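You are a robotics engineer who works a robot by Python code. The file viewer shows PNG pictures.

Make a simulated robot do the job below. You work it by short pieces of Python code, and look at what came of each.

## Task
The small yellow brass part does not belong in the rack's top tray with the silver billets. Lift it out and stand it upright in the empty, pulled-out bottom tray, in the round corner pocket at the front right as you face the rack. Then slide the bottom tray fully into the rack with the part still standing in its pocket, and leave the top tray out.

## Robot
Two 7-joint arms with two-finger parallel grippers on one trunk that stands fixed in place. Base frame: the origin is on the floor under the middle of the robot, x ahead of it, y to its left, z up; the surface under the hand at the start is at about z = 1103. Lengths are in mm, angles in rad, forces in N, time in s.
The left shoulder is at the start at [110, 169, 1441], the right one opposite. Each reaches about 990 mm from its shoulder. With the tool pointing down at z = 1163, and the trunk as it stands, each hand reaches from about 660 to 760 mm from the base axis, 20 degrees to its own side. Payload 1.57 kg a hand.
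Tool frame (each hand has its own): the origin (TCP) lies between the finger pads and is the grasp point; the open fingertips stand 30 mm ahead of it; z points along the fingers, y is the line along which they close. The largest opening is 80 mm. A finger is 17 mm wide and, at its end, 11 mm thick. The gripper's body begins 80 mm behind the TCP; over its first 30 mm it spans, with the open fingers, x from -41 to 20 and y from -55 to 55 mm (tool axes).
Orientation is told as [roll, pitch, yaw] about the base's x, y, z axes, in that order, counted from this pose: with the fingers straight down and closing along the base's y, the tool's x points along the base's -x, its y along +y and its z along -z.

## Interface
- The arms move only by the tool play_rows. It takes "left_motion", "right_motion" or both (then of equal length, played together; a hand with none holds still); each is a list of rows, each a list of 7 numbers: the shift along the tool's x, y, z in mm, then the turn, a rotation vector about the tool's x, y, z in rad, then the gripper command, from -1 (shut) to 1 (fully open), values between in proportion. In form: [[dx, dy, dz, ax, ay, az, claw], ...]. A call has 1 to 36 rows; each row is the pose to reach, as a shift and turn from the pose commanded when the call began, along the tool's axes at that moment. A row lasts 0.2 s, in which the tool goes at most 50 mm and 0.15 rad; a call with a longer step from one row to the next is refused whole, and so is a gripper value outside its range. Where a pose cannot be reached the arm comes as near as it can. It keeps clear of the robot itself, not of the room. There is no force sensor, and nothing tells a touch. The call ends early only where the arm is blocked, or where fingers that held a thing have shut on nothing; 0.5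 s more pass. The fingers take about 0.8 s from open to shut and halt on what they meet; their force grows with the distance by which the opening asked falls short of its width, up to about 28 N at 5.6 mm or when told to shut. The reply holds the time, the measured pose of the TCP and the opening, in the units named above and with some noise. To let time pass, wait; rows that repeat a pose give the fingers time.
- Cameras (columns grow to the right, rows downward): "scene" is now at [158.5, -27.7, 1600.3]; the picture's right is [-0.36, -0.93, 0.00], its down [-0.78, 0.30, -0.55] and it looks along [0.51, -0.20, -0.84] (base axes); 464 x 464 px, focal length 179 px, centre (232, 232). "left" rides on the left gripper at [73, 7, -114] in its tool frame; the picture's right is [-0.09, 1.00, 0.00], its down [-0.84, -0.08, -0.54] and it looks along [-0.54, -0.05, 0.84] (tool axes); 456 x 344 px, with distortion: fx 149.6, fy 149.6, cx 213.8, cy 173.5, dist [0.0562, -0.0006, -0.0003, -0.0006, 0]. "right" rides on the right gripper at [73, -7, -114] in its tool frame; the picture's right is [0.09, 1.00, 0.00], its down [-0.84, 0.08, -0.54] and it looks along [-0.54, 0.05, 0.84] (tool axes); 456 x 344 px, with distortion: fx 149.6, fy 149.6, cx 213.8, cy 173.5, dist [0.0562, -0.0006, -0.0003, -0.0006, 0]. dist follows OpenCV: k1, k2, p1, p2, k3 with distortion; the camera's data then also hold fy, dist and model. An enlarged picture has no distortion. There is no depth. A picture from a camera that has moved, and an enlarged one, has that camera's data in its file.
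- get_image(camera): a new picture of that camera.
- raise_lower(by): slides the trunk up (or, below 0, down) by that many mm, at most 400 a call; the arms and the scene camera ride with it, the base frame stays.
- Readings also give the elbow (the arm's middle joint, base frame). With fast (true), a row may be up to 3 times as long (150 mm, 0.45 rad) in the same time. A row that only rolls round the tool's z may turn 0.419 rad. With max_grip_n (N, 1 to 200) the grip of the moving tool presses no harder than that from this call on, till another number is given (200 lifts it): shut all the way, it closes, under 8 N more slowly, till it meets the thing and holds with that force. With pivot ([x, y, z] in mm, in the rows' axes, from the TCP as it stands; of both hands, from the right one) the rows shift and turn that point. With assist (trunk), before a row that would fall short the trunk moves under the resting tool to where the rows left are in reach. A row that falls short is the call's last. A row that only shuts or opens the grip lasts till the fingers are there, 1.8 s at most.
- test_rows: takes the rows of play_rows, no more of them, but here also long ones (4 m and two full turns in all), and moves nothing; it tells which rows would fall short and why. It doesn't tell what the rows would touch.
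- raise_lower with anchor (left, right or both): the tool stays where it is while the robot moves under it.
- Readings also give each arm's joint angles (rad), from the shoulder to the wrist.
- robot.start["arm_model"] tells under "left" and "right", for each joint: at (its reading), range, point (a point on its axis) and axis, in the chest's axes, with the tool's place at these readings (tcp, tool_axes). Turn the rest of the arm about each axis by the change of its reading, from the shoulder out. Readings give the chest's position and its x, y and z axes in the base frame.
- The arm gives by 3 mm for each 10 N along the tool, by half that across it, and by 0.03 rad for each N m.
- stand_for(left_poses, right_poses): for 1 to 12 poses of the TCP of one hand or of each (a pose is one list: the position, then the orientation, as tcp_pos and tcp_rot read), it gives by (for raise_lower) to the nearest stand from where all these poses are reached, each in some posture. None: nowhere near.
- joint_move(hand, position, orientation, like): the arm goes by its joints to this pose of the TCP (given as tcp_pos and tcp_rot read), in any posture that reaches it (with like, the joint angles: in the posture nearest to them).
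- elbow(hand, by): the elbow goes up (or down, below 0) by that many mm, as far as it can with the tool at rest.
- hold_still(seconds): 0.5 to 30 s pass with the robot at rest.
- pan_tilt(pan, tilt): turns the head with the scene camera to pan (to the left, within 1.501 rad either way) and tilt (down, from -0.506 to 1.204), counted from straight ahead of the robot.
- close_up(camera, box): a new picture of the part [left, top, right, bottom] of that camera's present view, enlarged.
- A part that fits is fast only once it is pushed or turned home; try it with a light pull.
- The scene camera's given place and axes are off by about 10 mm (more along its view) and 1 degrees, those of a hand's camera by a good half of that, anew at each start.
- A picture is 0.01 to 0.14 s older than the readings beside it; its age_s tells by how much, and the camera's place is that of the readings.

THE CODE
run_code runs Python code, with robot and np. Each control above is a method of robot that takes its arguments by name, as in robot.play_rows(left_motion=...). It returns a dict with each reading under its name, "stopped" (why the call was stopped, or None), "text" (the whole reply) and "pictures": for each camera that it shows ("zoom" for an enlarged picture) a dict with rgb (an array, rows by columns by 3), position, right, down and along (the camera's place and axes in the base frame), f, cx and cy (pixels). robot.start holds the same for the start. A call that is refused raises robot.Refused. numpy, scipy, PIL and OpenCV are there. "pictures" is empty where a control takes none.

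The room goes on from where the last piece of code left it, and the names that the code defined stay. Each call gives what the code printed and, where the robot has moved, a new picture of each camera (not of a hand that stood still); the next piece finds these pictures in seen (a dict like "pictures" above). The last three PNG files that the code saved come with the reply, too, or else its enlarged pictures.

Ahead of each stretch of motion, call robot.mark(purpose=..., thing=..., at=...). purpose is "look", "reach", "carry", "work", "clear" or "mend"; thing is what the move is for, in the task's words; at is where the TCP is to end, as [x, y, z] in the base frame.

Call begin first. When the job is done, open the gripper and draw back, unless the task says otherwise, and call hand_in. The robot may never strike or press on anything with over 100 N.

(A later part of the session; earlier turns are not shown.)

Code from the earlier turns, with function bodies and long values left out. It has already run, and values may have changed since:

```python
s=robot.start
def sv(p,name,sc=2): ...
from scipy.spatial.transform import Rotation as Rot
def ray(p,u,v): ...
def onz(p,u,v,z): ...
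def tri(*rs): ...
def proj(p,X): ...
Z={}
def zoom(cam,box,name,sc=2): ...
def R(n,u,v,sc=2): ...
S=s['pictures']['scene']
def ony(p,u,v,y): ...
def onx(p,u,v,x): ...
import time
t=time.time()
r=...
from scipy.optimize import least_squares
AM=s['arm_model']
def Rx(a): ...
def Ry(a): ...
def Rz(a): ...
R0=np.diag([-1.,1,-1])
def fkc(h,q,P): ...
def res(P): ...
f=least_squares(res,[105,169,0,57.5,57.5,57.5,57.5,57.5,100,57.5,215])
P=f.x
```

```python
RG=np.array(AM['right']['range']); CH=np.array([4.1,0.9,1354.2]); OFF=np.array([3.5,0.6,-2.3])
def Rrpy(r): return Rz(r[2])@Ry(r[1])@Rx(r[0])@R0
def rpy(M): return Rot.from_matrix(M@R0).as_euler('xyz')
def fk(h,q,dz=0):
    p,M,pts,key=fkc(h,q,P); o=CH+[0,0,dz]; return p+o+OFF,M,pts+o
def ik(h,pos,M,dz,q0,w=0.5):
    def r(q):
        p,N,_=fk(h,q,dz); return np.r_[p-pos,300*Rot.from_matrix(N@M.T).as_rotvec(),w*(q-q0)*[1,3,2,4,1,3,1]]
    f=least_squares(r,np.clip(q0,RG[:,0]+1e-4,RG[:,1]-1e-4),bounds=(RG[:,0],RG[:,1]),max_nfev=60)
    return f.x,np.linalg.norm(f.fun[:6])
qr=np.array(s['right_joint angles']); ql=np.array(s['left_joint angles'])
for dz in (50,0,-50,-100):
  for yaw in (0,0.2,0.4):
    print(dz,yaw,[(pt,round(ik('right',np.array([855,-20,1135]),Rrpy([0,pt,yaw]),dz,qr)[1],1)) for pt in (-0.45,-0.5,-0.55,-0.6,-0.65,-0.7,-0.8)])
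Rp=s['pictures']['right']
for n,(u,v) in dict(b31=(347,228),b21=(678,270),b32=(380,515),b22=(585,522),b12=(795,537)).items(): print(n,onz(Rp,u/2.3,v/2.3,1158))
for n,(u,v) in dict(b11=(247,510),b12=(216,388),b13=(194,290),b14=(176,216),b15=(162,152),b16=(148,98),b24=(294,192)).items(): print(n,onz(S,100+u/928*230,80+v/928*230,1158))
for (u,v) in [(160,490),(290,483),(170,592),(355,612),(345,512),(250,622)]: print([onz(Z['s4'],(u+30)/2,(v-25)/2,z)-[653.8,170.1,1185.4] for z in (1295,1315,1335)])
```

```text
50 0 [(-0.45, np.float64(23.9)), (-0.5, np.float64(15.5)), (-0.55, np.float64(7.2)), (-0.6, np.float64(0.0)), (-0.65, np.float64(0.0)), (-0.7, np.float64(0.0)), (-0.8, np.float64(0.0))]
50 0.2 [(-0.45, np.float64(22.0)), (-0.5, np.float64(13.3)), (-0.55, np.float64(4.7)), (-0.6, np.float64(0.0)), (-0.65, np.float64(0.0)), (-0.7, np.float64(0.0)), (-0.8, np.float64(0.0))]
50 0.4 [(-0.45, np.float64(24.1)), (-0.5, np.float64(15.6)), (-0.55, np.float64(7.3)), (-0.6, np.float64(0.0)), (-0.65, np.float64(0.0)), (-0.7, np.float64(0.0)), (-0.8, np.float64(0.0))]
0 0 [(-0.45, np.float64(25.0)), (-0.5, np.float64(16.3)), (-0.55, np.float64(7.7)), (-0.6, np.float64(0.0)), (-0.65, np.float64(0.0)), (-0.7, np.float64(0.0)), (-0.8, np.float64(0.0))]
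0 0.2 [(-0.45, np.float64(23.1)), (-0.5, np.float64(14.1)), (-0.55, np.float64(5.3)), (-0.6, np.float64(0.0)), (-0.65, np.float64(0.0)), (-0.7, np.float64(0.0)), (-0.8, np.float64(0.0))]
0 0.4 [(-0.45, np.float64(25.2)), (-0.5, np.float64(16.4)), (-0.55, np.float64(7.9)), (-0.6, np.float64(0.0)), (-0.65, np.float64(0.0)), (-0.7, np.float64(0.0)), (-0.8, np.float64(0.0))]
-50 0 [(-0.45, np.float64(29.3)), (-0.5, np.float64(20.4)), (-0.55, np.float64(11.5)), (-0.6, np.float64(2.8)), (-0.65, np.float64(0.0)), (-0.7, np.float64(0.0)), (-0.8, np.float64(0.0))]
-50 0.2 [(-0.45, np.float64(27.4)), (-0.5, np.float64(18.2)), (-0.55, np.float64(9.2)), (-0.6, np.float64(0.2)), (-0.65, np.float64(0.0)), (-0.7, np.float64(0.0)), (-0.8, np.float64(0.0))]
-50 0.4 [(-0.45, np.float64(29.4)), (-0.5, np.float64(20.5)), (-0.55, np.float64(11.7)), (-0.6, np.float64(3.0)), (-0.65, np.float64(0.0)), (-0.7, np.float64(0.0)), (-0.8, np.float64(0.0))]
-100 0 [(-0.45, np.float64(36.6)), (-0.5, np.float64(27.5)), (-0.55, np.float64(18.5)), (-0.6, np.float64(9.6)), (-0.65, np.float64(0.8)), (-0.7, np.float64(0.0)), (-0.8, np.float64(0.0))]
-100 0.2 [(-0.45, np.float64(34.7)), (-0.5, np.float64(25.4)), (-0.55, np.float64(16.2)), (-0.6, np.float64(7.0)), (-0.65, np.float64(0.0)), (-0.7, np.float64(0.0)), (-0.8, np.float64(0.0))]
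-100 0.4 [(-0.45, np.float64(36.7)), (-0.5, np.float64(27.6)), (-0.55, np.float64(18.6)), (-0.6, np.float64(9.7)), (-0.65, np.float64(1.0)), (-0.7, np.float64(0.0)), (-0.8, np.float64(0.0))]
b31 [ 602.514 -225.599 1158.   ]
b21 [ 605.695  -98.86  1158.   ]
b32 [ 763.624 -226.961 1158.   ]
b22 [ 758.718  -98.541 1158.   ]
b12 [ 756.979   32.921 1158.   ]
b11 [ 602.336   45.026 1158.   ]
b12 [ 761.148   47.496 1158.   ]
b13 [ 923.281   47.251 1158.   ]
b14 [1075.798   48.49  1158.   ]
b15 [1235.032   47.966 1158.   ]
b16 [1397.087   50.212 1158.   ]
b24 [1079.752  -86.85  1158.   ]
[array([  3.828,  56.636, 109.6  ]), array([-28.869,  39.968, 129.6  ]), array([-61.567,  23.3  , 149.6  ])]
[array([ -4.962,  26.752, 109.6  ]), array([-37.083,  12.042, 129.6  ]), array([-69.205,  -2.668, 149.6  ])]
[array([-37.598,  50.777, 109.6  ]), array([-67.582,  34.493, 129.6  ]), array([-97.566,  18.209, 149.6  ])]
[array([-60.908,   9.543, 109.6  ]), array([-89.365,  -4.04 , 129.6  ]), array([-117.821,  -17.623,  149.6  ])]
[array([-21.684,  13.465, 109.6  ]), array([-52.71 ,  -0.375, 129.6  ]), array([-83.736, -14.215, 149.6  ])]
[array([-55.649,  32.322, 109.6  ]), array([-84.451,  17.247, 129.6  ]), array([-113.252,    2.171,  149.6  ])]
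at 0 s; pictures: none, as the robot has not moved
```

```python
from scipy.interpolate import PchipInterpolator, CubicSpline
CMD={'right':[np.array([654.0,-168.9,1187.0]),Rrpy([0,0,0]),1.0],'left':[np.array([653.8,170.1,1185.4]),Rrpy([0,0,0]),1.0]}
def path(h,wps,n,ease=True):
    p0,M0,g0=CMD[h]
    W=[np.r_[p0,0,0,0,g0]]
    for w in wps:
        M=w[1] if np.ndim(w[1])==2 else Rrpy(w[1])
        W.append(np.r_[w[0],Rot.from_matrix(M0.T@M).as_rotvec(),w[2]])
    W=np.array(W); d=np.maximum(np.linalg.norm(np.diff(W[:,:3],axis=0),axis=1),250*np.linalg.norm(np.diff(W[:,3:6],axis=0),axis=1))+1e-3
    t=np.r_[0,np.cumsum(d)]/d.sum(); F=PchipInterpolator(t,W)
    u=np.arange(1,n+1)/n
    if ease:
        uu=np.linspace(0,1,401); v=np.minimum(1,np.minimum(uu,1-uu)/0.22)+0.04; c=np.r_[0,np.cumsum((v[1:]+v[:-1])/2)]; u=np.interp(u,uu,c/c[-1])
    X=F(u)
    return [(x[:3],M0@Rot.from_rotvec(x[3:6]).as_matrix(),float(np.clip(x[6],-1,1))) for x in X]
def rows(h,poses):
    p0,M0,_=CMD[h]
    return [[float(a) for a in np.r_[M0.T@(p-p0),Rot.from_matrix(M0.T@M).as_rotvec(),g]] for p,M,g in poses]
def test(**kw):
    r=robot.test_rows(**{h+'_motion':rows(h,v) for h,v in kw.items()}); print(r['text']); return r
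LOG=[]
def play(opts={},**kw):
    global last
    r=robot.play_rows(**{h+'_motion':rows(h,v) for h,v in kw.items()},**opts)
    for h,v in kw.items(): CMD[h]=[np.array(v[-1][0]),v[-1][1],v[-1][2]]
    last=r; LOG.append(r); print(r['text']); print('stopped',r['stopped']); return r
pa=path('right',[([672,-158,1215],[0,-0.14,0],0.95),([750,-70,1222],[0,-0.5,0],0.7),([808,-30,1197],[0,-0.63,0],0.55)],12)
q=qr
for p,M,g in pa:
    q,e=ik('right',p,M,0,q); print(p,rpy(M),q,round(e,1))
test(right=pa)
```

```text
[ 656.562 -167.697 1192.346] [ 0.    -0.022  0.   ] [-0.859  0.646  0.526  0.088 -0.36  -0.681 -0.344] 10.0
[ 663.576 -163.726 1206.344] [ 0.   -0.08  0.  ] [-0.889  0.646  0.535  0.104 -0.353 -0.681 -0.348] 9.3
[ 675.787 -155.01  1215.835] [ 0.    -0.163  0.   ] [-0.915  0.646  0.54   0.12  -0.332 -0.679 -0.342] 0.0
[ 690.35  -139.995 1218.373] [ 0.    -0.247  0.   ] [-0.977  0.639  0.565  0.128 -0.293 -0.655 -0.316] 0.0
[ 705.946 -120.649 1220.183] [ 0.    -0.327  0.   ] [-1.031  0.629  0.58   0.132 -0.251 -0.628 -0.277] 0.0
[ 722.334  -99.795 1221.337] [ 0.  -0.4  0. ] [-1.065  0.618  0.583  0.133 -0.211 -0.601 -0.231] 0.0
[ 739.276  -80.256 1221.907] [ 0.    -0.465  0.   ] [-1.074  0.607  0.573  0.131 -0.178 -0.575 -0.183] 0.0
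[ 756.597  -64.499 1221.456] [ 0.    -0.519  0.   ] [-1.056  0.596  0.55   0.126 -0.152 -0.55  -0.138] 0.0
[ 774.754  -50.771 1215.607] [ 0.    -0.566  0.   ] [-1.022  0.584  0.52   0.119 -0.125 -0.523 -0.093] 0.0
[ 792.288  -39.189 1206.348] [ 0.    -0.603  0.   ] [-0.972  0.572  0.482  0.111 -0.105 -0.497 -0.049] 0.0
[ 803.661  -32.434 1199.592] [ 0.    -0.623  0.   ] [-0.928  0.565  0.451  0.104 -0.098 -0.48  -0.02 ] 0.0
[ 808.  -30. 1197.] [ 0.   -0.63  0.  ] [-0.909  0.563  0.437  0.102 -0.098 -0.474 -0.009] 0.0
every row is in reach
at 0 s; pictures: scene
```

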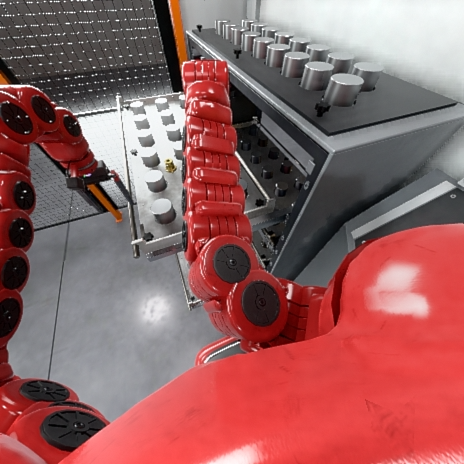

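```python
pa=path('right',[([682,-158,1210],[0,-0.2,0],0.95),([750,-72,1220],[0,-0.5,0],0.7),([808,-30,1197],[0,-0.63,0],0.55)],11)
robot.mark(purpose='reach',thing='small yellow brass part',at=[808,-30,1197])
r=play(right=pa)
zoom('right',[150,100,290,206],'r2')
```

```text
clock: 3.6
left_tcp_pos: [653.9, 170.5, 1185.2]
left_tcp_rot: [-0.002, 0.002, 0.0]
left_width: 79.8
left_joint angles: [0.833, 0.656, -0.511, 0.077, 0.382, -0.686, 0.34]
left_elbow: [469.8, 235.5, 1407.2]
right_tcp_pos: [807.7, -29.7, 1199.6]
right_tcp_rot: [-0.004, -0.633, -0.004]
right_width: 60.8
right_joint angles: [-0.918, 0.557, 0.442, 0.112, -0.089, -0.48, -0.005]
right_elbow: [468.8, -28.6, 1346.8]
right joints allow a turn about the tool's z of: [2.967, -3.142]
trunk travel left (down, up): [-754.0, 136.0]
chest position: [4.1, 1.3, 1354.1]
chest axes: [[1.0, 0.0, -0.0034], [0.0, 1.0, -0.0008], [0.0034, 0.0008, 1.0]]
head pan, tilt: [-0.372, 0.991]
stopped None
r2 (347, 456, 3) 493.7 208.0 239.4
at 4 s; pictures: scene, right, r2.png
```

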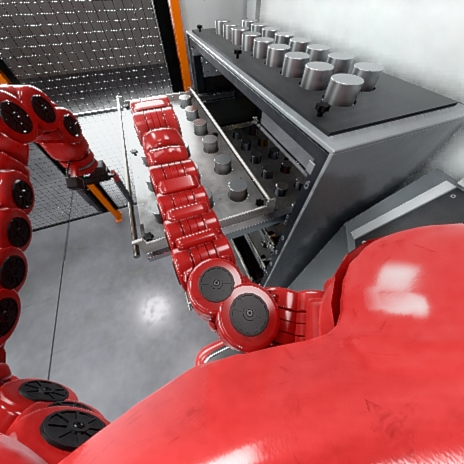

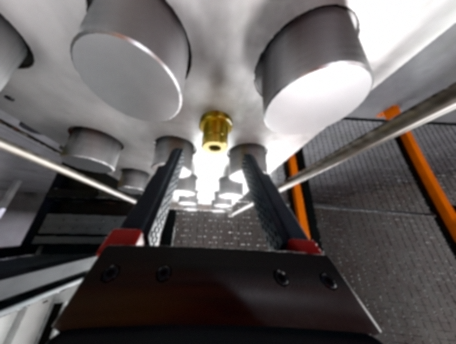

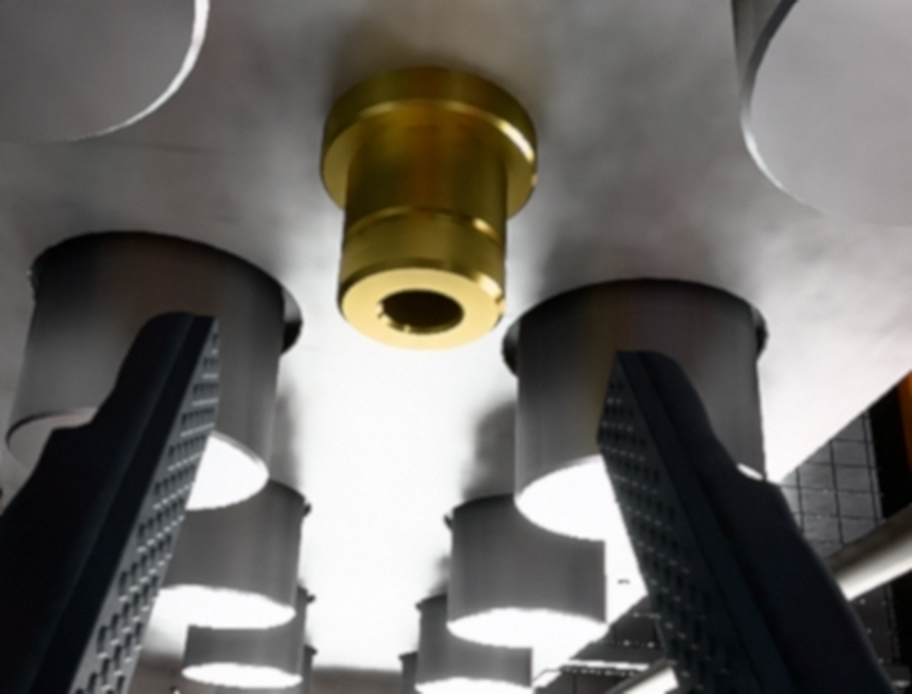

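```python
def tool(r,h='right'): return np.array(r[h+'_tcp_pos']),Rrpy(r[h+'_tcp_rot'])
p,M=tool(last)
for X in ([8.5,-30.4,30],[-8.5,-30.4,30],[8.5,30.4,30],[-8.5,30.4,30]): print(X,proj(Z['r2'],p+M@X)*2)
print('part top',tri(R('r2',421,311),R('s1',396,431)))
for z in (1100,1103,1112,1115,1140,1145,1150,1155):
    print(z,'top',onz(Z['r2'],421/2,311/2,z),'flange near',onz(Z['r2'],432/2,67/2,z),'fl L,R',onz(Z['r2'],321/2,165/2,z),onz(Z['r2'],537/2,172/2,z),'top L,R',onz(Z['r2'],338/2,300/2,z)[1],onz(Z['r2'],505/2,305/2,z)[1])
R1=seen['right']; sv(R1,'r3.png',2.3)
zoom('right',[50,0,230,136],'r4');zoom('right',[220,0,400,140],'r5')
```

```text
[8.5, -30.4, 30] [229.178 328.09 ]
[-8.5, -30.4, 30] [229.856 421.808]
[8.5, 30.4, 30] [609.889 361.184]
[-8.5, 30.4, 30] [589.708 451.273]
part top (array([ 945.137,  -22.32 , 1087.535]), [2.9, 2.9])
1100 top [ 927.154  -25.568 1100.   ] flange near [ 833.44   -30.585 1100.   ] fl L,R [ 866.662  -53.2   1100.   ] [ 861.953   -4.18  1100.   ] top L,R -49.41526775717251 -2.383800706463653
1103 top [ 922.085  -25.788 1103.   ] flange near [ 830.291  -30.702 1103.   ] fl L,R [ 862.832  -52.853 1103.   ] [ 858.22    -4.838 1103.   ] top L,R -49.146512270345205 -3.07880479034759
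1112 top [ 906.879  -26.448 1112.   ] flange near [ 820.846  -31.053 1112.   ] fl L,R [ 851.345  -51.814 1112.   ] [ 847.022   -6.813 1112.   ] top L,R -48.34024580986329 -5.163817041999415
1115 top [ 901.811  -26.668 1115.   ] flange near [ 817.698  -31.171 1115.   ] fl L,R [ 847.516  -51.468 1115.   ] [ 843.289   -7.471 1115.   ] top L,R -48.07149032303598 -5.85882112588336
1140 top [ 859.571  -28.5   1140.   ] flange near [ 791.462  -32.146 1140.   ] fl L,R [ 815.607  -48.582 1140.   ] [ 812.184  -12.956 1140.   ] top L,R -45.83186126614177 -11.650521824916197
1145 top [ 851.123  -28.867 1145.   ] flange near [ 786.214  -32.342 1145.   ] fl L,R [ 809.225  -48.005 1145.   ] [ 805.963  -14.053 1145.   ] top L,R -45.38393545476293 -12.808861964722766
1150 top [ 842.675  -29.233 1150.   ] flange near [ 780.967  -32.537 1150.   ] fl L,R [ 802.843  -47.428 1150.   ] [ 799.742  -15.15  1150.   ] top L,R -44.93600964338408 -13.967202104529335
1155 top [ 834.227  -29.6   1155.   ] flange near [ 775.72   -32.732 1155.   ] fl L,R [ 796.461  -46.851 1155.   ] [ 793.521  -16.247 1155.   ] top L,R -44.488083832005245 -15.125542244335907
r4 (347, 456, 3) 401.1 412.6 438.5
r5 (347, 456, 3) 394.3 -8.2 428.6
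at 4 s; pictures: r3.png, r4.png, r5.png
```

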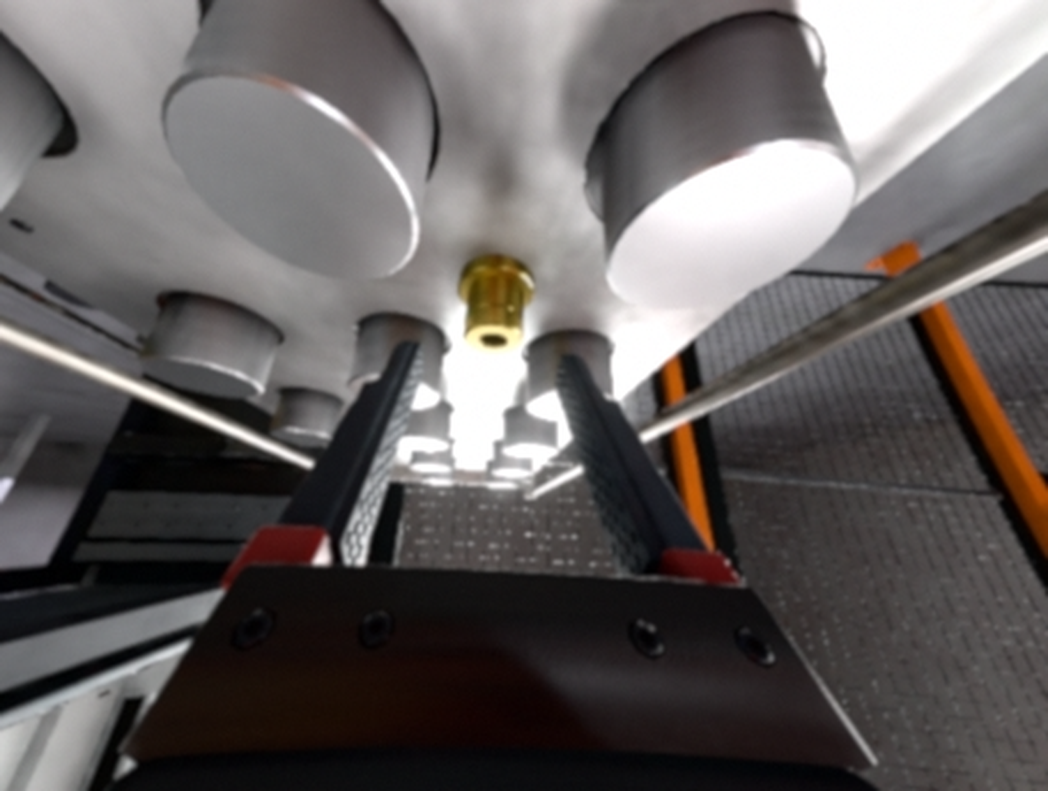

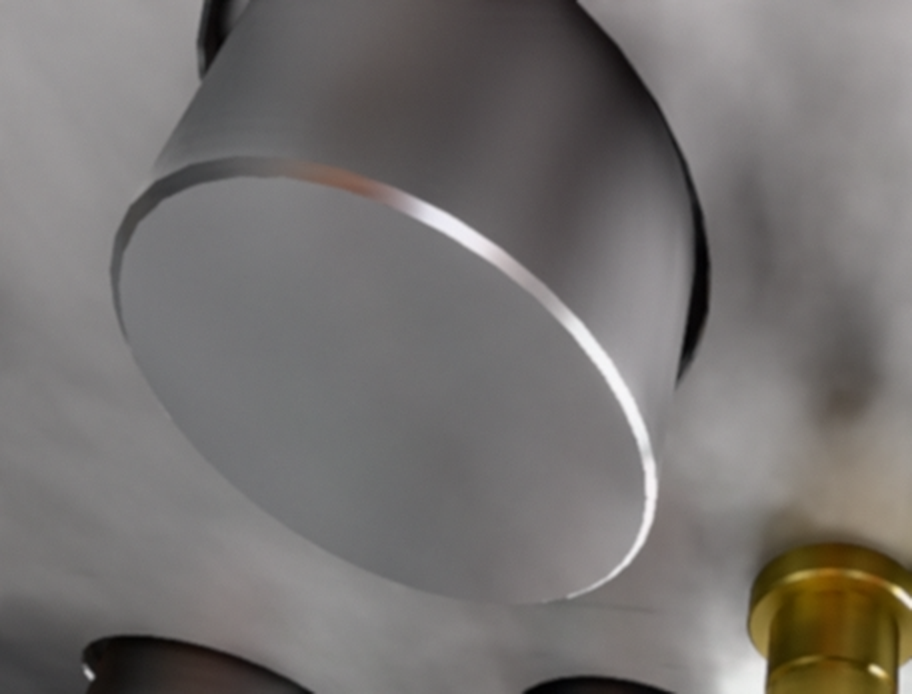

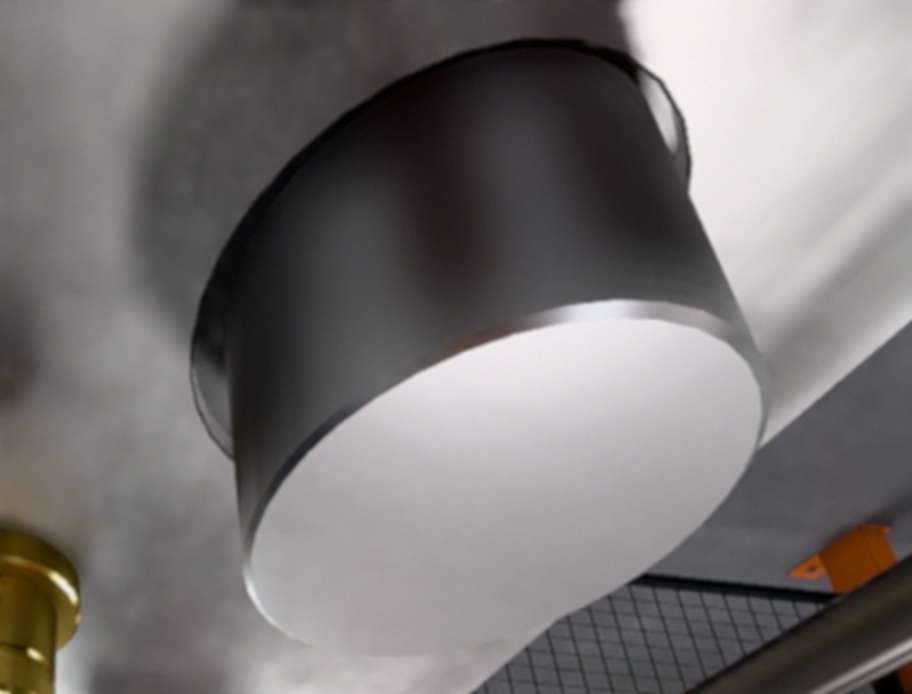

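```python
def circ(p,pts,z,sc=2):
    X=np.array([onz(p,u/sc,v/sc,z)[:2] for u,v in pts]); A=np.c_[2*X,np.ones(len(X))]; c=np.linalg.lstsq(A,(X**2).sum(1),rcond=None)[0]
    rr=np.sqrt(c[2]+c[0]**2+c[1]**2); return np.r_[c[:2],rr,np.std(np.linalg.norm(X-c[:2],axis=1))]
b22=[(125,260),(160,200),(260,177),(400,215),(520,290),(620,420),(645,490),(600,580),(500,602),(350,560),(200,450),(130,340)]
b12=[(255,560),(300,470),(420,380),(620,318),(720,342),(760,410),(735,480),(640,575),(300,640),(400,657)]
h12=[(230,452),(193,370),(205,290),(260,195),(380,92),(530,40),(620,52),(675,105),(690,175)]
b22s=[(536,525),(548,500),(590,488),(620,496),(560,551),(585,557),(615,549)]
h22s=[(523,470),(535,450),(570,439),(590,440),(530,492)]
for z in (1150,1155,1158,1162): print(z,circ(Z['r4'],b22,z),circ(Z['r5'],b12,z),circ(Rp,b22s,z,2.3))
for z in (1098,1103,1108): print(z,circ(Z['r5'],h12,z),circ(Rp,h22s,z,2.3))
```

```text
1150 [770.681 -95.714  33.123   0.261] [771.639  41.906  32.814   0.403] [771.311 -92.891  34.521   1.445]
1155 [765.967 -92.632  31.405   0.248] [766.876  37.85   31.112   0.382] [764.984 -95.59   33.376   1.397]
1158 [763.139 -90.783  30.374   0.24 ] [764.018  35.416  30.091   0.369] [761.188 -97.21   32.689   1.369]
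1162 [759.368 -88.318  29.      0.229] [760.207  32.171  28.729   0.353] [756.127 -99.369  31.774   1.33 ]
1098 [774.456  40.837  38.89    0.085] [775.811 -94.783  36.327   0.541]
1103 [771.267  38.238  37.58    0.082] [770.996 -96.744  35.431   0.528]
1108 [768.078  35.639  36.27    0.079] [766.181 -98.704  34.535   0.515]
at 4 s; pictures: none, as the robot has not moved
```

```python
pa=path('right',[([845,-28.7,1144],[0,-0.63,0],0.5)],5)
test(right=pa)
robot.mark(purpose='reach',thing='small yellow brass part',at=[845,-29,1146])
r=play(right=pa)
zoom('right',[150,110,290,216],'r6')
p,M=tool(last)
for z in (1103,1143,1145): print(z,proj(Z['r6'],[853,-28.7,z])*2,proj(Z['r6'],[853-22.5,-28.7,z])*2,proj(Z['r6'],[853-15,-28.7,z])*2)
```

```text
every row is in reach
clock: 5.1
left_tcp_pos: [653.9, 170.4, 1185.2]
left_tcp_rot: [-0.002, 0.002, 0.0]
left_width: 79.8
left_joint angles: [0.836, 0.658, -0.513, 0.075, 0.389, -0.684, 0.34]
left_elbow: [468.0, 233.9, 1408.9]
right_tcp_pos: [843.9, -29.0, 1144.4]
right_tcp_rot: [-0.005, -0.631, -0.004]
right_width: 60.8
right_joint angles: [-0.677, 0.557, 0.293, 0.049, -0.112, -0.405, 0.082]
right_elbow: [499.1, -42.2, 1326.2]
right joints allow a turn about the tool's z of: [2.793, -3.316]
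trunk travel left (down, up): [-754.0, 136.0]
chest position: [4.3, 1.3, 1354.3]
chest axes: [[1.0, 0.0001, -0.0036], [-0.0001, 1.0, -0.0008], [0.0036, 0.0008, 1.0]]
head pan, tilt: [-0.372, 0.991]
stopped None
r6 (347, 456, 3) 493.2 208.0 207.0
1103 [433.366 189.158] [447.383  98.507] [442.263 131.62 ]
1143 [419.271 419.561] [432.53  357.264] [427.64  380.238]
1145 [418.493 432.281] [431.696 371.778] [426.825 394.102]
at 5 s; pictures: scene, right, r6.png
```

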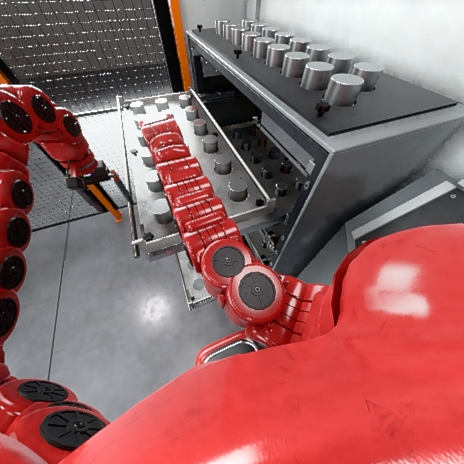

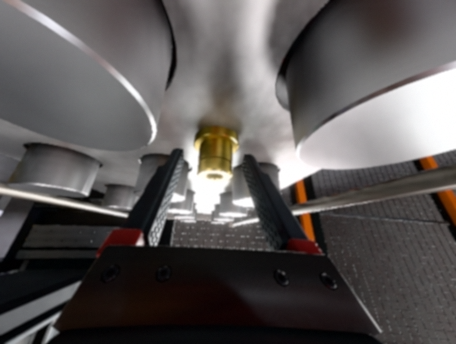

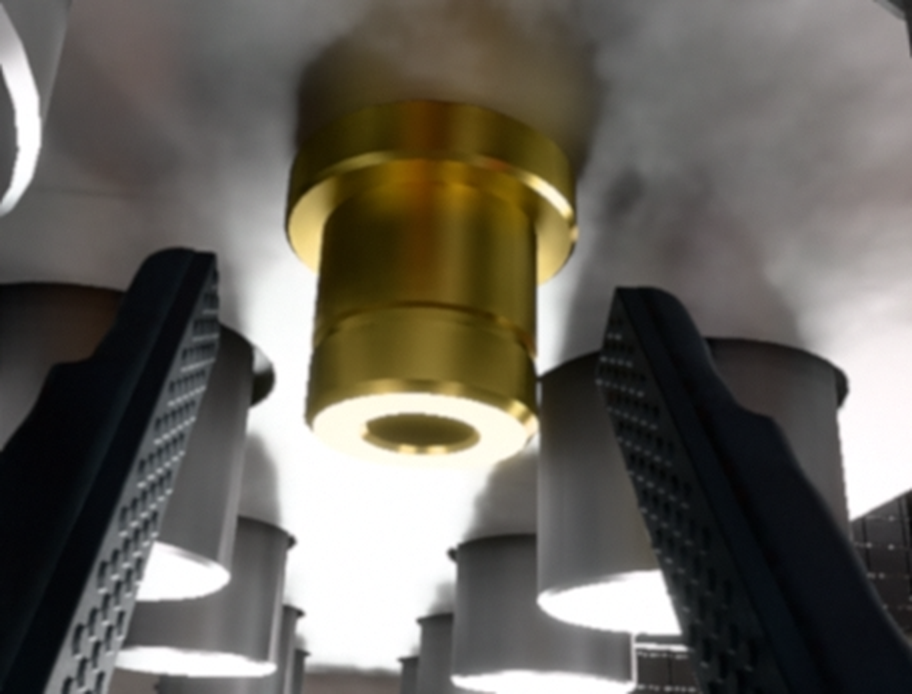

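```python
robot.mark(purpose='reach',thing='small yellow brass part',at=[845,-29,1144])
r=play(right=[(CMD['right'][0],CMD['right'][1],-1.0)])
GR=r
zoom('right',[150,110,290,216],'r7')
robot.mark(purpose='look',thing='free space in front of the rack, on the way to the bottom tray',at=[845,-29,1144])
r=robot.pan_tilt(pan=0.4,tilt=0.8)
S2=robot.get_image(camera='scene')['pictures']['scene']; sv(S2,'a.png',2.3)
```

```text
clock: 6.0
left_tcp_pos: [654.1, 170.3, 1185.2]
left_tcp_rot: [-0.002, 0.002, 0.0]
left_width: 79.8
left_joint angles: [0.836, 0.658, -0.513, 0.075, 0.389, -0.684, 0.34]
left_elbow: [468.0, 233.9, 1408.9]
right_tcp_pos: [844.0, -29.2, 1144.4]
right_tcp_rot: [-0.004, -0.631, -0.002]
right_width: 33.1
right_joint angles: [-0.677, 0.557, 0.293, 0.047, -0.11, -0.405, 0.08]
right_elbow: [499.1, -42.2, 1326.2]
right joints allow a turn about the tool's z of: [2.793, -3.316]
trunk travel left (down, up): [-754.0, 136.0]
chest position: [4.4, 1.1, 1354.3]
chest axes: [[1.0, 0.0, -0.0036], [0.0, 1.0, -0.0007], [0.0036, 0.0007, 1.0]]
head pan, tilt: [-0.372, 0.991]
stopped None
r7 (347, 456, 3) 493.2 208.0 207.0
at 7 s; pictures: scene, right, r7.png, a.png
```

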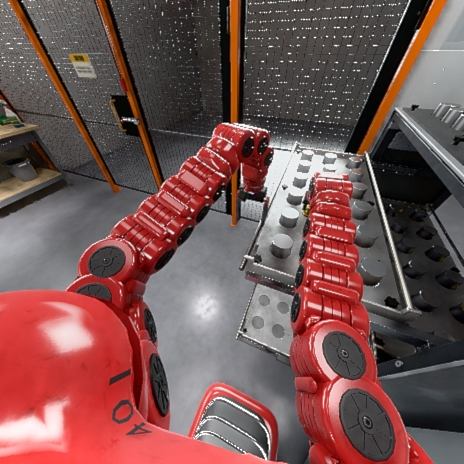

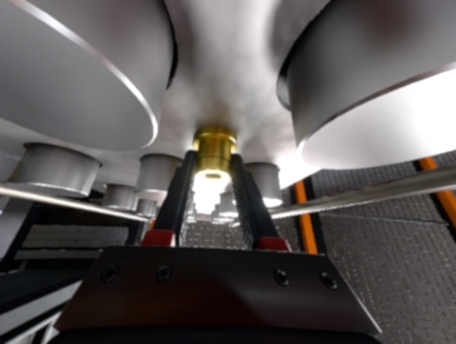

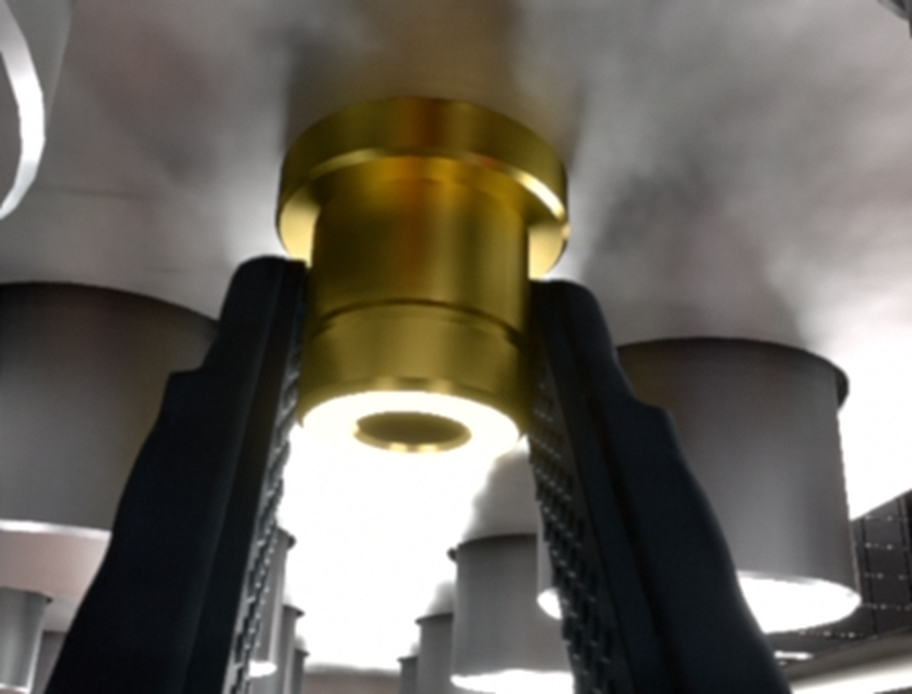

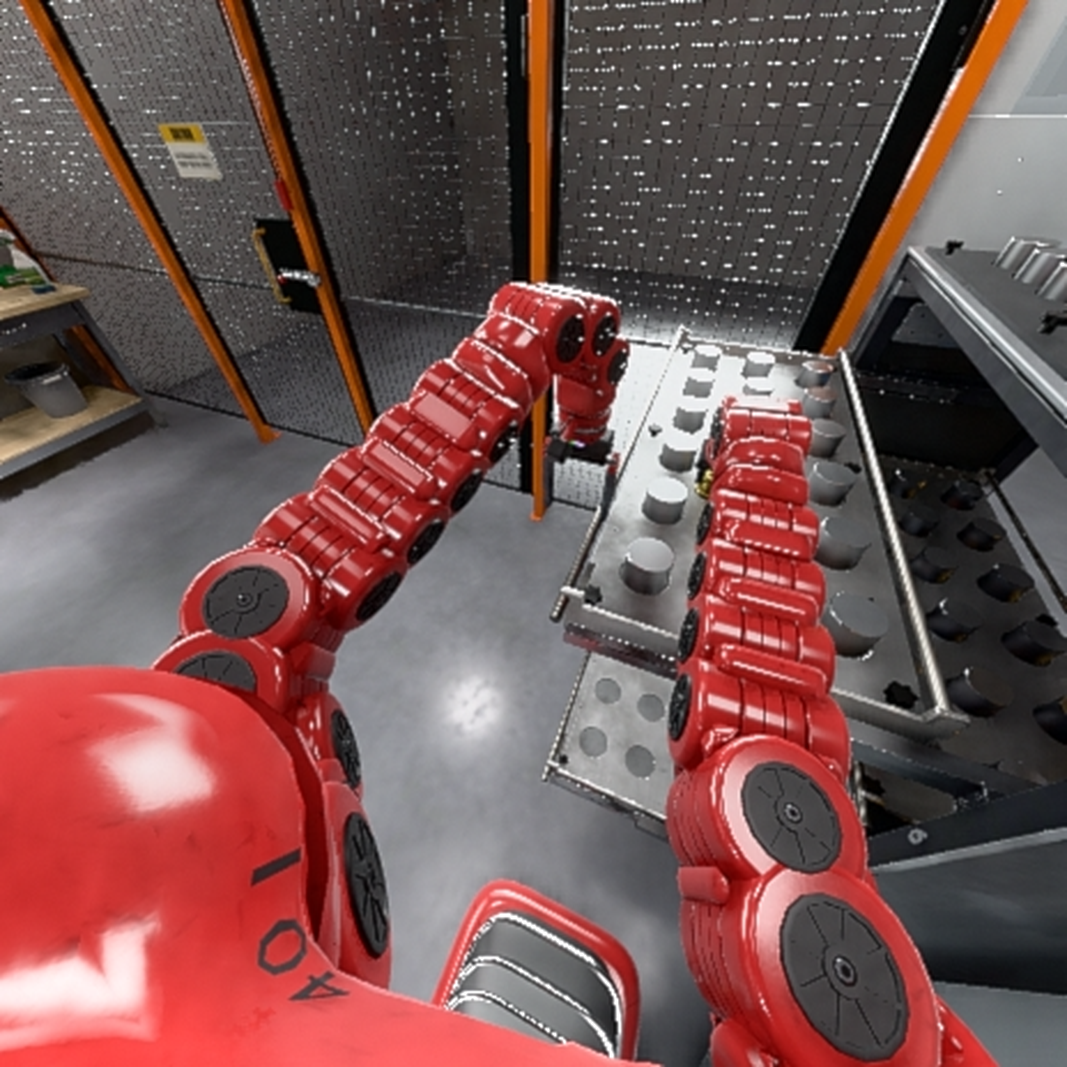

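```python
qr=np.array(GR['right_joint angles']); ql=np.array(GR['left_joint angles'])
def dense(pts):
    return np.vstack([np.linspace(a,b,5) for a,b in zip(pts[:-1],pts[1:])])
def boxd(X,lo,hi): return np.linalg.norm(np.maximum(0,np.maximum(np.array(lo)-X,X-np.array(hi))),axis=1).min()
TOP=([440,-400,1040],[1650,155,1165]); CAB=([390,-1000,0],[1700,-335,1400])
def sim(h,pa,q,dz=0,show=True):
    out=[]
    for p,M,g in pa:
        q,e=ik(h,p,M,dz,q); pts=fk(h,q,dz)[2]; D=dense(np.vstack([pts[:-1],p-110*M[:,2]])); out.append((q,D))
        if show: print(p.round(),q.round(2),'e',round(e,1),'top',round(boxd(D,*TOP)),'topxy',round(boxd(D[:,:2],TOP[0][:2],TOP[1][:2])),'cab',round(boxd(D,*CAB)))
    return out
for dz in (-500,-550,-600,-650,-700,-750):
    print(dz)
    q0=np.array([-0.5,0.3,0.1,0.15,0,-0.3,0])
    for n,pos,ro in (('pre',[597,40,430],[0,-0.63,0.4]),('place',[597,40,350],[0,-0.63,0.4]),('push0',[720,190,375],[0,-0.69,-0.7]),('push1',[720,-320,375],[0,-0.69,-0.7])):
        q0,e=ik('right',np.array(pos),Rrpy(ro),dz,q0,0.3); print('  ',n,q0.round(2),round(e,1))
print(onx(Z['s5'],318/2,510/2,450),onx(Z['s5'],235/2,720/2,450),onx(Z['s3'],197/2,777/2,450),onx(Z['s2'],315/2,808/2,450))
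```

```text
-500
   pre [-0.44  0.09  0.08  0.53  0.14 -0.58  0.12] 0.0
   place [-0.47  0.07  0.08  0.46  0.1  -0.47  0.1 ] 0.0
   push0 [-0.74  0.43 -0.02 -0.01 -0.73 -0.38  1.7 ] 74.1
   push1 [-0.79  0.46  0.56 -0.14 -0.32 -0.11  0.69] 0.0
-550
   pre [-0.42  0.11  0.09  0.56  0.16 -0.64  0.13] 0.0
   place [-0.45  0.08  0.08  0.5   0.13 -0.54  0.11] 0.0
   push0 [-0.74  0.46 -0.03 -0.01 -0.71 -0.41  1.65] 60.7
   push1 [-0.73  0.59  0.63 -0.21 -1.25 -0.09  1.24] 0.0
-600
   pre [-0.42  0.15  0.23  0.57  0.49 -0.68  0.34] 0.0
   place [-0.48  0.1   0.23  0.53  0.39 -0.58  0.3 ] 0.0
   push0 [-0.75  0.49 -0.03 -0.   -0.7  -0.44  1.6 ] 50.4
   push1 [-0.7   0.65  0.63 -0.21 -1.28 -0.14  1.15] 15.7
-650
   pre [-0.43  0.2   0.39  0.57  0.9  -0.68  0.57] 0.0
   place [-0.5   0.13  0.4   0.55  0.74 -0.6   0.51] 0.0
   push0 [-0.75  0.51 -0.03 -0.   -0.69 -0.47  1.55] 43.2
   push1 [-0.77  0.65  0.63 -0.14 -0.9  -0.2   0.76] 32.0
-700
   pre [-0.47  0.26  0.51  0.56  1.16 -0.68  0.66] 0.0
   place [-0.5   0.17  0.51  0.56  1.   -0.61  0.62] 0.0
   push0 [-0.75  0.54 -0.03 -0.   -0.68 -0.49  1.5 ] 39.0
   push1 [-0.82  0.65  0.63 -0.08 -0.72 -0.27  0.55] 40.1
-750
   pre [-0.57  0.31  0.62  0.53  1.35 -0.68  0.67] 0.0
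   place [-0.53  0.22  0.6   0.55  1.23 -0.62  0.68] 0.0
   push0 [-0.75  0.57 -0.03 -0.   -0.68 -0.52  1.46] 37.9
   push1 [-0.42  0.29  0.54  0.36  0.37 -0.63  0.63] 0.0
[ 450.    -345.485  899.812] [ 450.    -348.358  630.505] [ 450.     138.454 1149.579] [450.    146.538 345.592]
at 7 s; pictures: none, as the robot has not moved
```

```python
for dz in (-500,-550,-600):
  for x in (580,620,660):
    q0=np.array([-0.45,0.08,0.08,0.5,0.13,-0.54,0.11]); print(dz,x)
    for y,yaw in ((110,0),(190,-0.35),(190,-0.7),(0,-0.7),(-170,-0.7),(-340,-0.7)):
        q0,e=ik('right',np.array([x,y,380]),Rrpy([0,-0.69,yaw]),dz,q0,0.3); print('  ',y,yaw,q0.round(2),round(e,1))
def pol(h,r,a,z): return [110+r*np.cos(a),(169 if h=='left' else -169)+r*np.sin(a),z]
lift=path('right',[([832,-28,1190],[0,-0.63,0],-1),(pol('right',705,0.26,1225),[0,-0.63,0.08],-1),(pol('right',680,0.65,1235),[0,-0.63,0.5],-1),(pol('right',670,1.0,1225),[0,-0.63,0.85],-1)],24)
lp=path('left',[(pol('left',548,0.3,1183),[0,-0.03,0.3],1),(pol('left',555,0.62,1180),[0,-0.06,0.62],1),(pol('left',560,0.95,1178),[0,-0.08,0.95],1)],24)
A=sim('right',lift,qr); B=sim('left',lp,ql)
print([round(np.linalg.norm(a[1][:,None]-b[1][None],axis=2).min()) for a,b in zip(A,B)])
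test(right=lift,left=lp)
```

```text
0.11  0.06  0.43 -0.37 -0.52  0.73] 0.0
   190 -0.35 [-1.02  0.26  0.04  0.24 -0.61 -0.52  1.27] 0.0
   190 -0.7 [-0.93  0.42 -0.03  0.   -0.71 -0.47  1.85] 3.4
   0 -0.7 [-1.41  0.62  0.63 -0.3  -1.7  -0.25  2.31] 2.2
   -170 -0.7 [-1.11  0.58  0.63 -0.3  -1.84 -0.2   2.26] 59.5
   -340 -0.7 [-0.62  0.57  0.63 -0.3  -2.29 -0.11  2.28] 72.3
-500 620
   110 0 [-0.78  0.15  0.07  0.38 -0.33 -0.49  0.7 ] 0.0
   190 -0.35 [-0.95  0.31  0.03  0.17 -0.62 -0.46  1.3 ] 0.0
   190 -0.7 [-0.87  0.43 -0.03 -0.   -0.72 -0.44  1.8 ] 21.3
   0 -0.7 [-1.35  0.57  0.55 -0.24 -1.34 -0.22  2.05] 0.0
   -170 -0.7 [-1.03  0.6   0.63 -0.3  -1.92 -0.19  2.23] 33.4
   -340 -0.7 [-0.59  0.59  0.63 -0.3  -2.34 -0.11  2.27] 42.8
-500 660
   110 0 [-0.73  0.19  0.07  0.33 -0.31 -0.45  0.68] 0.0
   190 -0.35 [-0.8   0.42 -0.02 -0.01 -0.75 -0.36  1.51] 1.6
   190 -0.7 [-0.81  0.43 -0.03 -0.   -0.72 -0.42  1.76] 40.8
   0 -0.7 [-1.06  0.55  0.35 -0.24 -1.2  -0.23  2.01] 0.0
   -170 -0.7 [-0.97  0.61  0.63 -0.3  -2.   -0.17  2.23] 5.9
   -340 -0.7 [-0.57  0.61  0.63 -0.3  -2.4  -0.11  2.29] 12.5
-550 580
   110 0 [-0.83  0.12  0.07  0.47 -0.35 -0.58  0.66] 0.0
   190 -0.35 [-1.04  0.26  0.06  0.29 -0.59 -0.57  1.16] 0.0
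   190 -0.7 [-1.02  0.37  0.02  0.13 -0.67 -0.56  1.61] 0.0
   0 -0.7 [-0.78  0.15  0.03  0.44 -0.71 -0.67  1.09] 0.0
   -170 -0.7 [-0.39  0.06  0.05  0.54 -0.55 -0.65  0.78] 0.0
   -340 -0.7 [ 0.13  0.05  0.07  0.55 -0.23 -0.59  0.47] 0.0
-550 620
   110 0 [-0.78  0.16  0.08  0.42 -0.31 -0.55  0.64] 0.0
   190 -0.35 [-0.97  0.3   0.05  0.23 -0.59 -0.52  1.17] 0.0
   190 -0.7 [-0.87  0.45 -0.03 -0.   -0.71 -0.48  1.75] 7.9
   0 -0.7 [ 0.07  0.65 -0.63 -0.26 -0.41 -0.3   2.13] 6.2
   -170 -0.7 [ 0.36  0.65 -0.63 -0.3  -0.54 -0.23  2.05] 54.5
   -340 -0.7 [ 0.8   0.65 -0.63 -0.3  -0.71 -0.14  1.84] 64.9
-550 660
   110 0 [-0.73  0.2   0.08  0.37 -0.28 -0.51  0.61] 0.0
   190 -0.35 [-0.88  0.36  0.03  0.14 -0.62 -0.46  1.23] 0.0
   190 -0.7 [-0.82  0.46 -0.03 -0.   -0.71 -0.45  1.71] 27.5
   0 -0.7 [-1.18  0.61  0.48 -0.25 -1.36 -0.25  1.96] 0.0
   -170 -0.7 [-0.96  0.65  0.63 -0.29 -1.88 -0.21  2.04] 28.4
   -340 -0.7 [-0.55  0.65  0.63 -0.3  -2.15 -0.13  1.97] 35.1
-600 580
   110 0 [-0.84  0.14  0.09  0.5  -0.34 -0.64  0.61] 0.0
   190 -0.35 [-1.06  0.27  0.07  0.32 -0.59 -0.62  1.07] 0.0
   190 -0.7 [-1.05  0.37  0.05  0.18 -0.67 -0.62  1.48] 0.0
   0 -0.7 [-0.72  0.18 -0.07  0.45 -0.94 -0.68  0.9 ] 0.0
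   -170 -0.7 [-0.38  0.09 -0.05  0.56 -0.8  -0.67  0.55] 0.0
   -340 -0.7 [ 0.15  0.08 -0.06  0.58 -0.48 -0.63  0.23] 0.0
-600 620
   110 0 [-0.78  0.18  0.09  0.46 -0.3  -0.6   0.58] 0.0
   190 -0.35 [-0.99  0.31  0.06  0.27 -0.58 -0.57  1.08] 0.0
   190 -0.7 [-0.92  0.45 -0.    0.06 -0.69 -0.54  1.6 ] 0.0
   0 -0.7 [-0.7   0.21 -0.    0.41 -0.76 -0.67  0.97] 0.0
   -170 -0.7 [-0.35  0.13  0.01  0.52 -0.62 -0.67  0.65] 0.0
   -340 -0.7 [ 0.12  0.12  0.02  0.53 -0.33 -0.62  0.37] 0.0
-600 660
   110 0 [-0.74  0.21  0.09  0.4  -0.27 -0.56  0.56] 0.0
   190 -0.35 [-0.91  0.36  0.05  0.19 -0.59 -0.52  1.11] 0.0
   190 -0.7 [-0.82  0.49 -0.03 -0.   -0.7  -0.48  1.66] 17.4
   0 -0.7 [-1.4   0.65  0.63 -0.19 -1.3  -0.28  1.68] 2.8
   -170 -0.7 [-1.06  0.65  0.63 -0.22 -1.44 -0.23  1.59] 53.6
   -340 -0.7 [-0.65  0.65  0.63 -0.22 -1.37 -0.15  1.22] 62.7
[ 844.  -29. 1149.] [-0.65  0.56  0.28  0.04 -0.11 -0.41  0.08] e 0.0 top 73 topxy 0 cab 281
[ 842.  -29. 1160.] [-0.66  0.57  0.28  0.05 -0.12 -0.41  0.08] e 0.0 top 84 topxy 0 cab 283
[ 838.  -28. 1176.] [-0.69  0.58  0.3   0.05 -0.14 -0.43  0.06] e 0.0 top 100 topxy 0 cab 287
[ 830.  -27. 1193.] [-0.75  0.59  0.34  0.06 -0.15 -0.44  0.04] e 0.0 top 117 topxy 0 cab 293
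[ 814.  -14. 1212.] [-0.87  0.6   0.39  0.07 -0.17 -0.46 -0.  ] e 0.0 top 136 topxy 0 cab 308
[ 792.   11. 1225.] [-1.01  0.6   0.45  0.09 -0.17 -0.48 -0.05] e 0.0 top 149 topxy 0 cab 326
[ 774.   35. 1227.] [-1.12  0.6   0.5   0.1  -0.16 -0.48 -0.08] e 0.0 top 151 topxy 0 cab 326
[ 757.   62. 1230.] [-1.21  0.6   0.52  0.11 -0.16 -0.49 -0.1 ] e 0.0 top 153 topxy 0 cab 326
[ 741.   91. 1231.] [-1.28  0.6   0.54  0.11 -0.16 -0.5  -0.12] e 0.0 top 155 topxy 0 cab 326
[ 726.  121. 1233.] [-1.34  0.6   0.55  0.11 -0.15 -0.5  -0.12] e 0.0 top 157 topxy 0 cab 326
[ 710.  151. 1234.] [-1.39  0.6   0.55  0.12 -0.15 -0.5  -0.13] e 0.0 top 158 topxy 0 cab 326
[ 693.  181. 1234.] [-1.44  0.6   0.55  0.12 -0.14 -0.5  -0.13] e 0.0 top 158 topxy 0 cab 326
[ 676.  209. 1235.] [-1.48  0.6   0.54  0.12 -0.14 -0.5  -0.13] e 0.0 top 161 topxy 0 cab 326
[ 657.  236. 1235.] [-1.53  0.59  0.54  0.12 -0.13 -0.51 -0.13] e 0.0 top 167 topxy 0 cab 326
[ 636.  260. 1235.] [-1.58  0.59  0.55  0.12 -0.12 -0.51 -0.14] e 0.0 top 174 topxy 2 cab 326
[ 614.  283. 1234.] [-1.64  0.59  0.56  0.13 -0.11 -0.51 -0.14] e 0.0 top 183 topxy 20 cab 326
[ 591.  305. 1233.] [-1.7   0.59  0.56  0.13 -0.11 -0.51 -0.15] e 0.0 top 193 topxy 41 cab 326
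[ 566.  327. 1232.] [-1.75  0.58  0.57  0.13 -0.1  -0.51 -0.15] e 0.0 top 204 topxy 62 cab 326
[ 540.  347. 1231.] [-1.81  0.58  0.58  0.13 -0.09 -0.52 -0.15] e 0.0 top 215 topxy 84 cab 326
[ 517.  365. 1229.] [-1.86  0.58  0.58  0.14 -0.08 -0.52 -0.14] e 0.0 top 224 topxy 104 cab 326
[ 498.  378. 1227.] [-1.9   0.58  0.58  0.14 -0.07 -0.52 -0.14] e 0.0 top 232 topxy 120 cab 326
[ 485.  387. 1226.] [-1.93  0.57  0.59  0.14 -0.07 -0.52 -0.14] e 0.0 top 237 topxy 131 cab 326
[ 476.  392. 1225.] [-1.94  0.57  0.59  0.14 -0.07 -0.52 -0.14] e 0.0 top 241 topxy 139 cab 326
[ 472.  395. 1225.] [-1.95  0.57  0.59  0.14 -0.07 -0.52 -0.14] e 0.0 top 242 topxy 142 cab 326
[ 654.  174. 1185.] [ 0.86  0.65 -0.52  0.08  0.36 -0.68  0.34] e 8.8 top 132 topxy 19 cab 509
[ 654.  183. 1185.] [ 0.87  0.65 -0.52  0.08  0.36 -0.68  0.34] e 8.5 top 133 topxy 28 cab 518
[ 653.  196. 1185.] [ 0.9   0.65 -0.53  0.08  0.36 -0.68  0.34] e 8.0 top 136 topxy 41 cab 531
[ 652.  215. 1185.] [ 0.94  0.65 -0.53  0.08  0.36 -0.68  0.35] e 7.3 top 143 topxy 60 cab 550
[ 649.  239. 1184.] [ 1.    0.65 -0.53  0.09  0.36 -0.68  0.35] e 6.4 top 154 topxy 84 cab 574
[ 645.  266. 1184.] [ 1.05  0.65 -0.54  0.09  0.36 -0.68  0.35] e 5.3 top 170 topxy 111 cab 578
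[ 641.  293. 1184.] [ 1.1   0.65 -0.54  0.09  0.36 -0.68  0.35] e 3.9 top 188 topxy 137 cab 578
[ 636.  320. 1183.] [ 1.14  0.65 -0.53  0.09  0.36 -0.68  0.35] e 2.3 top 208 topxy 163 cab 578
[ 630.  346. 1183.] [ 1.18  0.65 -0.53  0.09  0.35 -0.68  0.35] e 0.5 top 229 topxy 188 cab 578
[ 622.  372. 1182.] [ 1.23  0.64 -0.53  0.09  0.35 -0.68  0.35] e 0.0 top 251 topxy 208 cab 578
[ 612.  398. 1182.] [ 1.28  0.64 -0.53  0.09  0.34 -0.68  0.35] e 0.0 top 273 topxy 225 cab 578
[ 600.  424. 1181.] [ 1.34  0.64 -0.53  0.09  0.33 -0.68  0.35] e 0.0 top 295 topxy 242 cab 578
[ 587.  449. 1181.] [ 1.39  0.64 -0.53  0.09  0.33 -0.68  0.34] e 0.0 top 317 topxy 258 cab 578
[ 573.  473. 1180.] [ 1.45  0.64 -0.54  0.09  0.32 -0.68  0.34] e 0.0 top 339 topxy 274 cab 578
[ 559.  496. 1180.] [ 1.49  0.64 -0.53  0.09  0.32 -0.68  0.34] e 0.0 top 355 topxy 289 cab 578
[ 544.  518. 1180.] [ 1.54  0.63 -0.53  0.09  0.31 -0.68  0.34] e 0.0 top 362 topxy 304 cab 578
[ 527.  539. 1179.] [ 1.59  0.63 -0.53  0.1   0.31 -0.68  0.34] e 0.0 top 363 topxy 319 cab 578
[ 509.  559. 1179.] [ 1.64  0.63 -0.53  0.1   0.3  -0.68  0.34] e 0.0 top 365 topxy 330 cab 578
[ 489.  579. 1179.] [ 1.69  0.63 -0.54  0.1   0.29 -0.68  0.34] e 0.0 top 366 topxy 330 cab 578
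[ 471.  595. 1178.] [ 1.73  0.63 -0.54  0.1   0.29 -0.68  0.34] e 0.0 top 368 topxy 330 cab 578
[ 457.  608. 1178.] [ 1.76  0.63 -0.54  0.1   0.29 -0.68  0.34] e 0.0 top 369 topxy 330 cab 578
[ 446.  617. 1178.] [ 1.79  0.63 -0.54  0.1   0.28 -0.68  0.34] e 0.0 top 369 topxy 330 cab 578
[ 439.  622. 1178.] [ 1.8   0.63 -0.54  0.1   0.28 -0.68  0.34] e 0.0 top 370 topxy 330 cab 578
[ 436.  625. 1178.] [ 1.81  0.63 -0.54  0.1   0.28 -0.68  0.34] e 0.0 top 370 topxy 330 cab 578
[206, 215, 228, 245, 253, 231, 214, 200, 190, 182, 176, 171, 165, 159, 152, 144, 136, 127, 117, 109, 101, 96, 92, 91]
every row is in reach
at 7 s; pictures: scene
```

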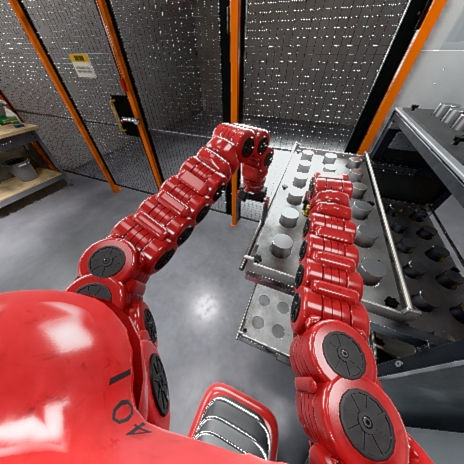

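```python
lift=path('right',[([838,-28,1190],[0,-0.63,0.02],-1),(pol('right',735,0.26,1222),[0,-0.64,0.15],-1),(pol('right',738,0.58,1225),[0,-0.65,0.52],-1),(pol('right',745,0.98,1130),[0,-0.65,0.93],-1)],24)
lp=path('left',[(pol('left',556,0.3,1176),[0,-0.05,0.3],1),(pol('left',562,0.62,1170),[0,-0.08,0.62],1),(pol('left',565,0.9,1168),[0,-0.1,0.9],1)],24)
A=sim('right',lift,qr); B=sim('left',lp,ql,show=False)
print([round(np.linalg.norm(a[1][:,None]-b[1][None],axis=2).min()) for a,b in zip(A,B)])
test(right=lift,left=lp)
```

```text
[ 845.  -29. 1149.] [-0.65  0.56  0.28  0.04 -0.11 -0.41  0.08] e 0.0 top 73 topxy 0 cab 281
[ 843.  -29. 1161.] [-0.65  0.57  0.28  0.05 -0.12 -0.41  0.08] e 0.0 top 85 topxy 0 cab 281
[ 841.  -28. 1178.] [-0.66  0.58  0.28  0.05 -0.13 -0.42  0.06] e 0.0 top 102 topxy 0 cab 283
[ 836.  -26. 1196.] [-0.69  0.59  0.3   0.05 -0.14 -0.44  0.03] e 0.0 top 120 topxy 0 cab 286
[ 828.   -2. 1216.] [-0.74  0.6   0.31  0.06 -0.13 -0.45 -0.03] e 0.0 top 139 topxy 0 cab 296
[ 816.   30. 1222.] [-0.81  0.6   0.33  0.06 -0.11 -0.46 -0.08] e 0.0 top 146 topxy 0 cab 309
[ 805.   61. 1223.] [-0.88  0.6   0.35  0.07 -0.1  -0.46 -0.1 ] e 0.0 top 146 topxy 0 cab 322
[ 792.   94. 1224.] [-0.93  0.6   0.36  0.07 -0.09 -0.46 -0.12] e 0.0 top 147 topxy 0 cab 324
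[ 779.  127. 1224.] [-0.97  0.6   0.35  0.07 -0.08 -0.46 -0.12] e 0.0 top 147 topxy 0 cab 325
[ 765.  160. 1225.] [-1.01  0.6   0.34  0.07 -0.08 -0.46 -0.12] e 0.0 top 147 topxy 0 cab 326
[ 751.  192. 1225.] [-1.04  0.6   0.33  0.07 -0.07 -0.46 -0.12] e 0.0 top 148 topxy 0 cab 326
[ 735.  222. 1225.] [-1.06  0.6   0.32  0.07 -0.07 -0.46 -0.11] e 0.0 top 152 topxy 0 cab 326
[ 718.  250. 1225.] [-1.09  0.6   0.31  0.07 -0.06 -0.46 -0.12] e 0.0 top 159 topxy 0 cab 326
[ 700.  277. 1221.] [-1.13  0.59  0.31  0.07 -0.05 -0.46 -0.12] e 0.0 top 167 topxy 0 cab 326
[ 680.  303. 1215.] [-1.18  0.59  0.31  0.07 -0.04 -0.46 -0.12] e 0.0 top 175 topxy 0 cab 326
[ 659.  328. 1207.] [-1.22  0.58  0.32  0.07 -0.03 -0.45 -0.13] e 0.0 top 184 topxy 14 cab 326
[ 637.  352. 1196.] [-1.27  0.57  0.32  0.08 -0.01 -0.45 -0.13] e 0.0 top 193 topxy 31 cab 326
[ 614.  376. 1183.] [-1.32  0.56  0.33  0.08  0.01 -0.44 -0.13] e 0.0 top 197 topxy 50 cab 326
[ 590.  398. 1169.] [-1.37  0.55  0.33  0.08  0.03 -0.44 -0.13] e 0.0 top 194 topxy 70 cab 326
[ 568.  417. 1156.] [-1.41  0.54  0.33  0.08  0.05 -0.43 -0.12] e 0.0 top 193 topxy 88 cab 326
[ 550.  431. 1145.] [-1.44  0.53  0.33  0.08  0.06 -0.43 -0.12] e 0.0 top 193 topxy 102 cab 326
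[ 537.  441. 1137.] [-1.46  0.52  0.33  0.08  0.07 -0.42 -0.11] e 0.0 top 194 topxy 113 cab 326
[ 529.  447. 1132.] [-1.47  0.52  0.33  0.08  0.08 -0.42 -0.11] e 0.0 top 194 topxy 119 cab 326
[ 525.  450. 1130.] [-1.48  0.52  0.33  0.08  0.08 -0.42 -0.11] e 0.0 top 195 topxy 122 cab 326
[206, 215, 229, 246, 254, 257, 248, 239, 231, 224, 219, 213, 208, 201, 195, 187, 180, 172, 166, 160, 156, 154, 152, 152]
every row is in reach
at 7 s; pictures: scene
```

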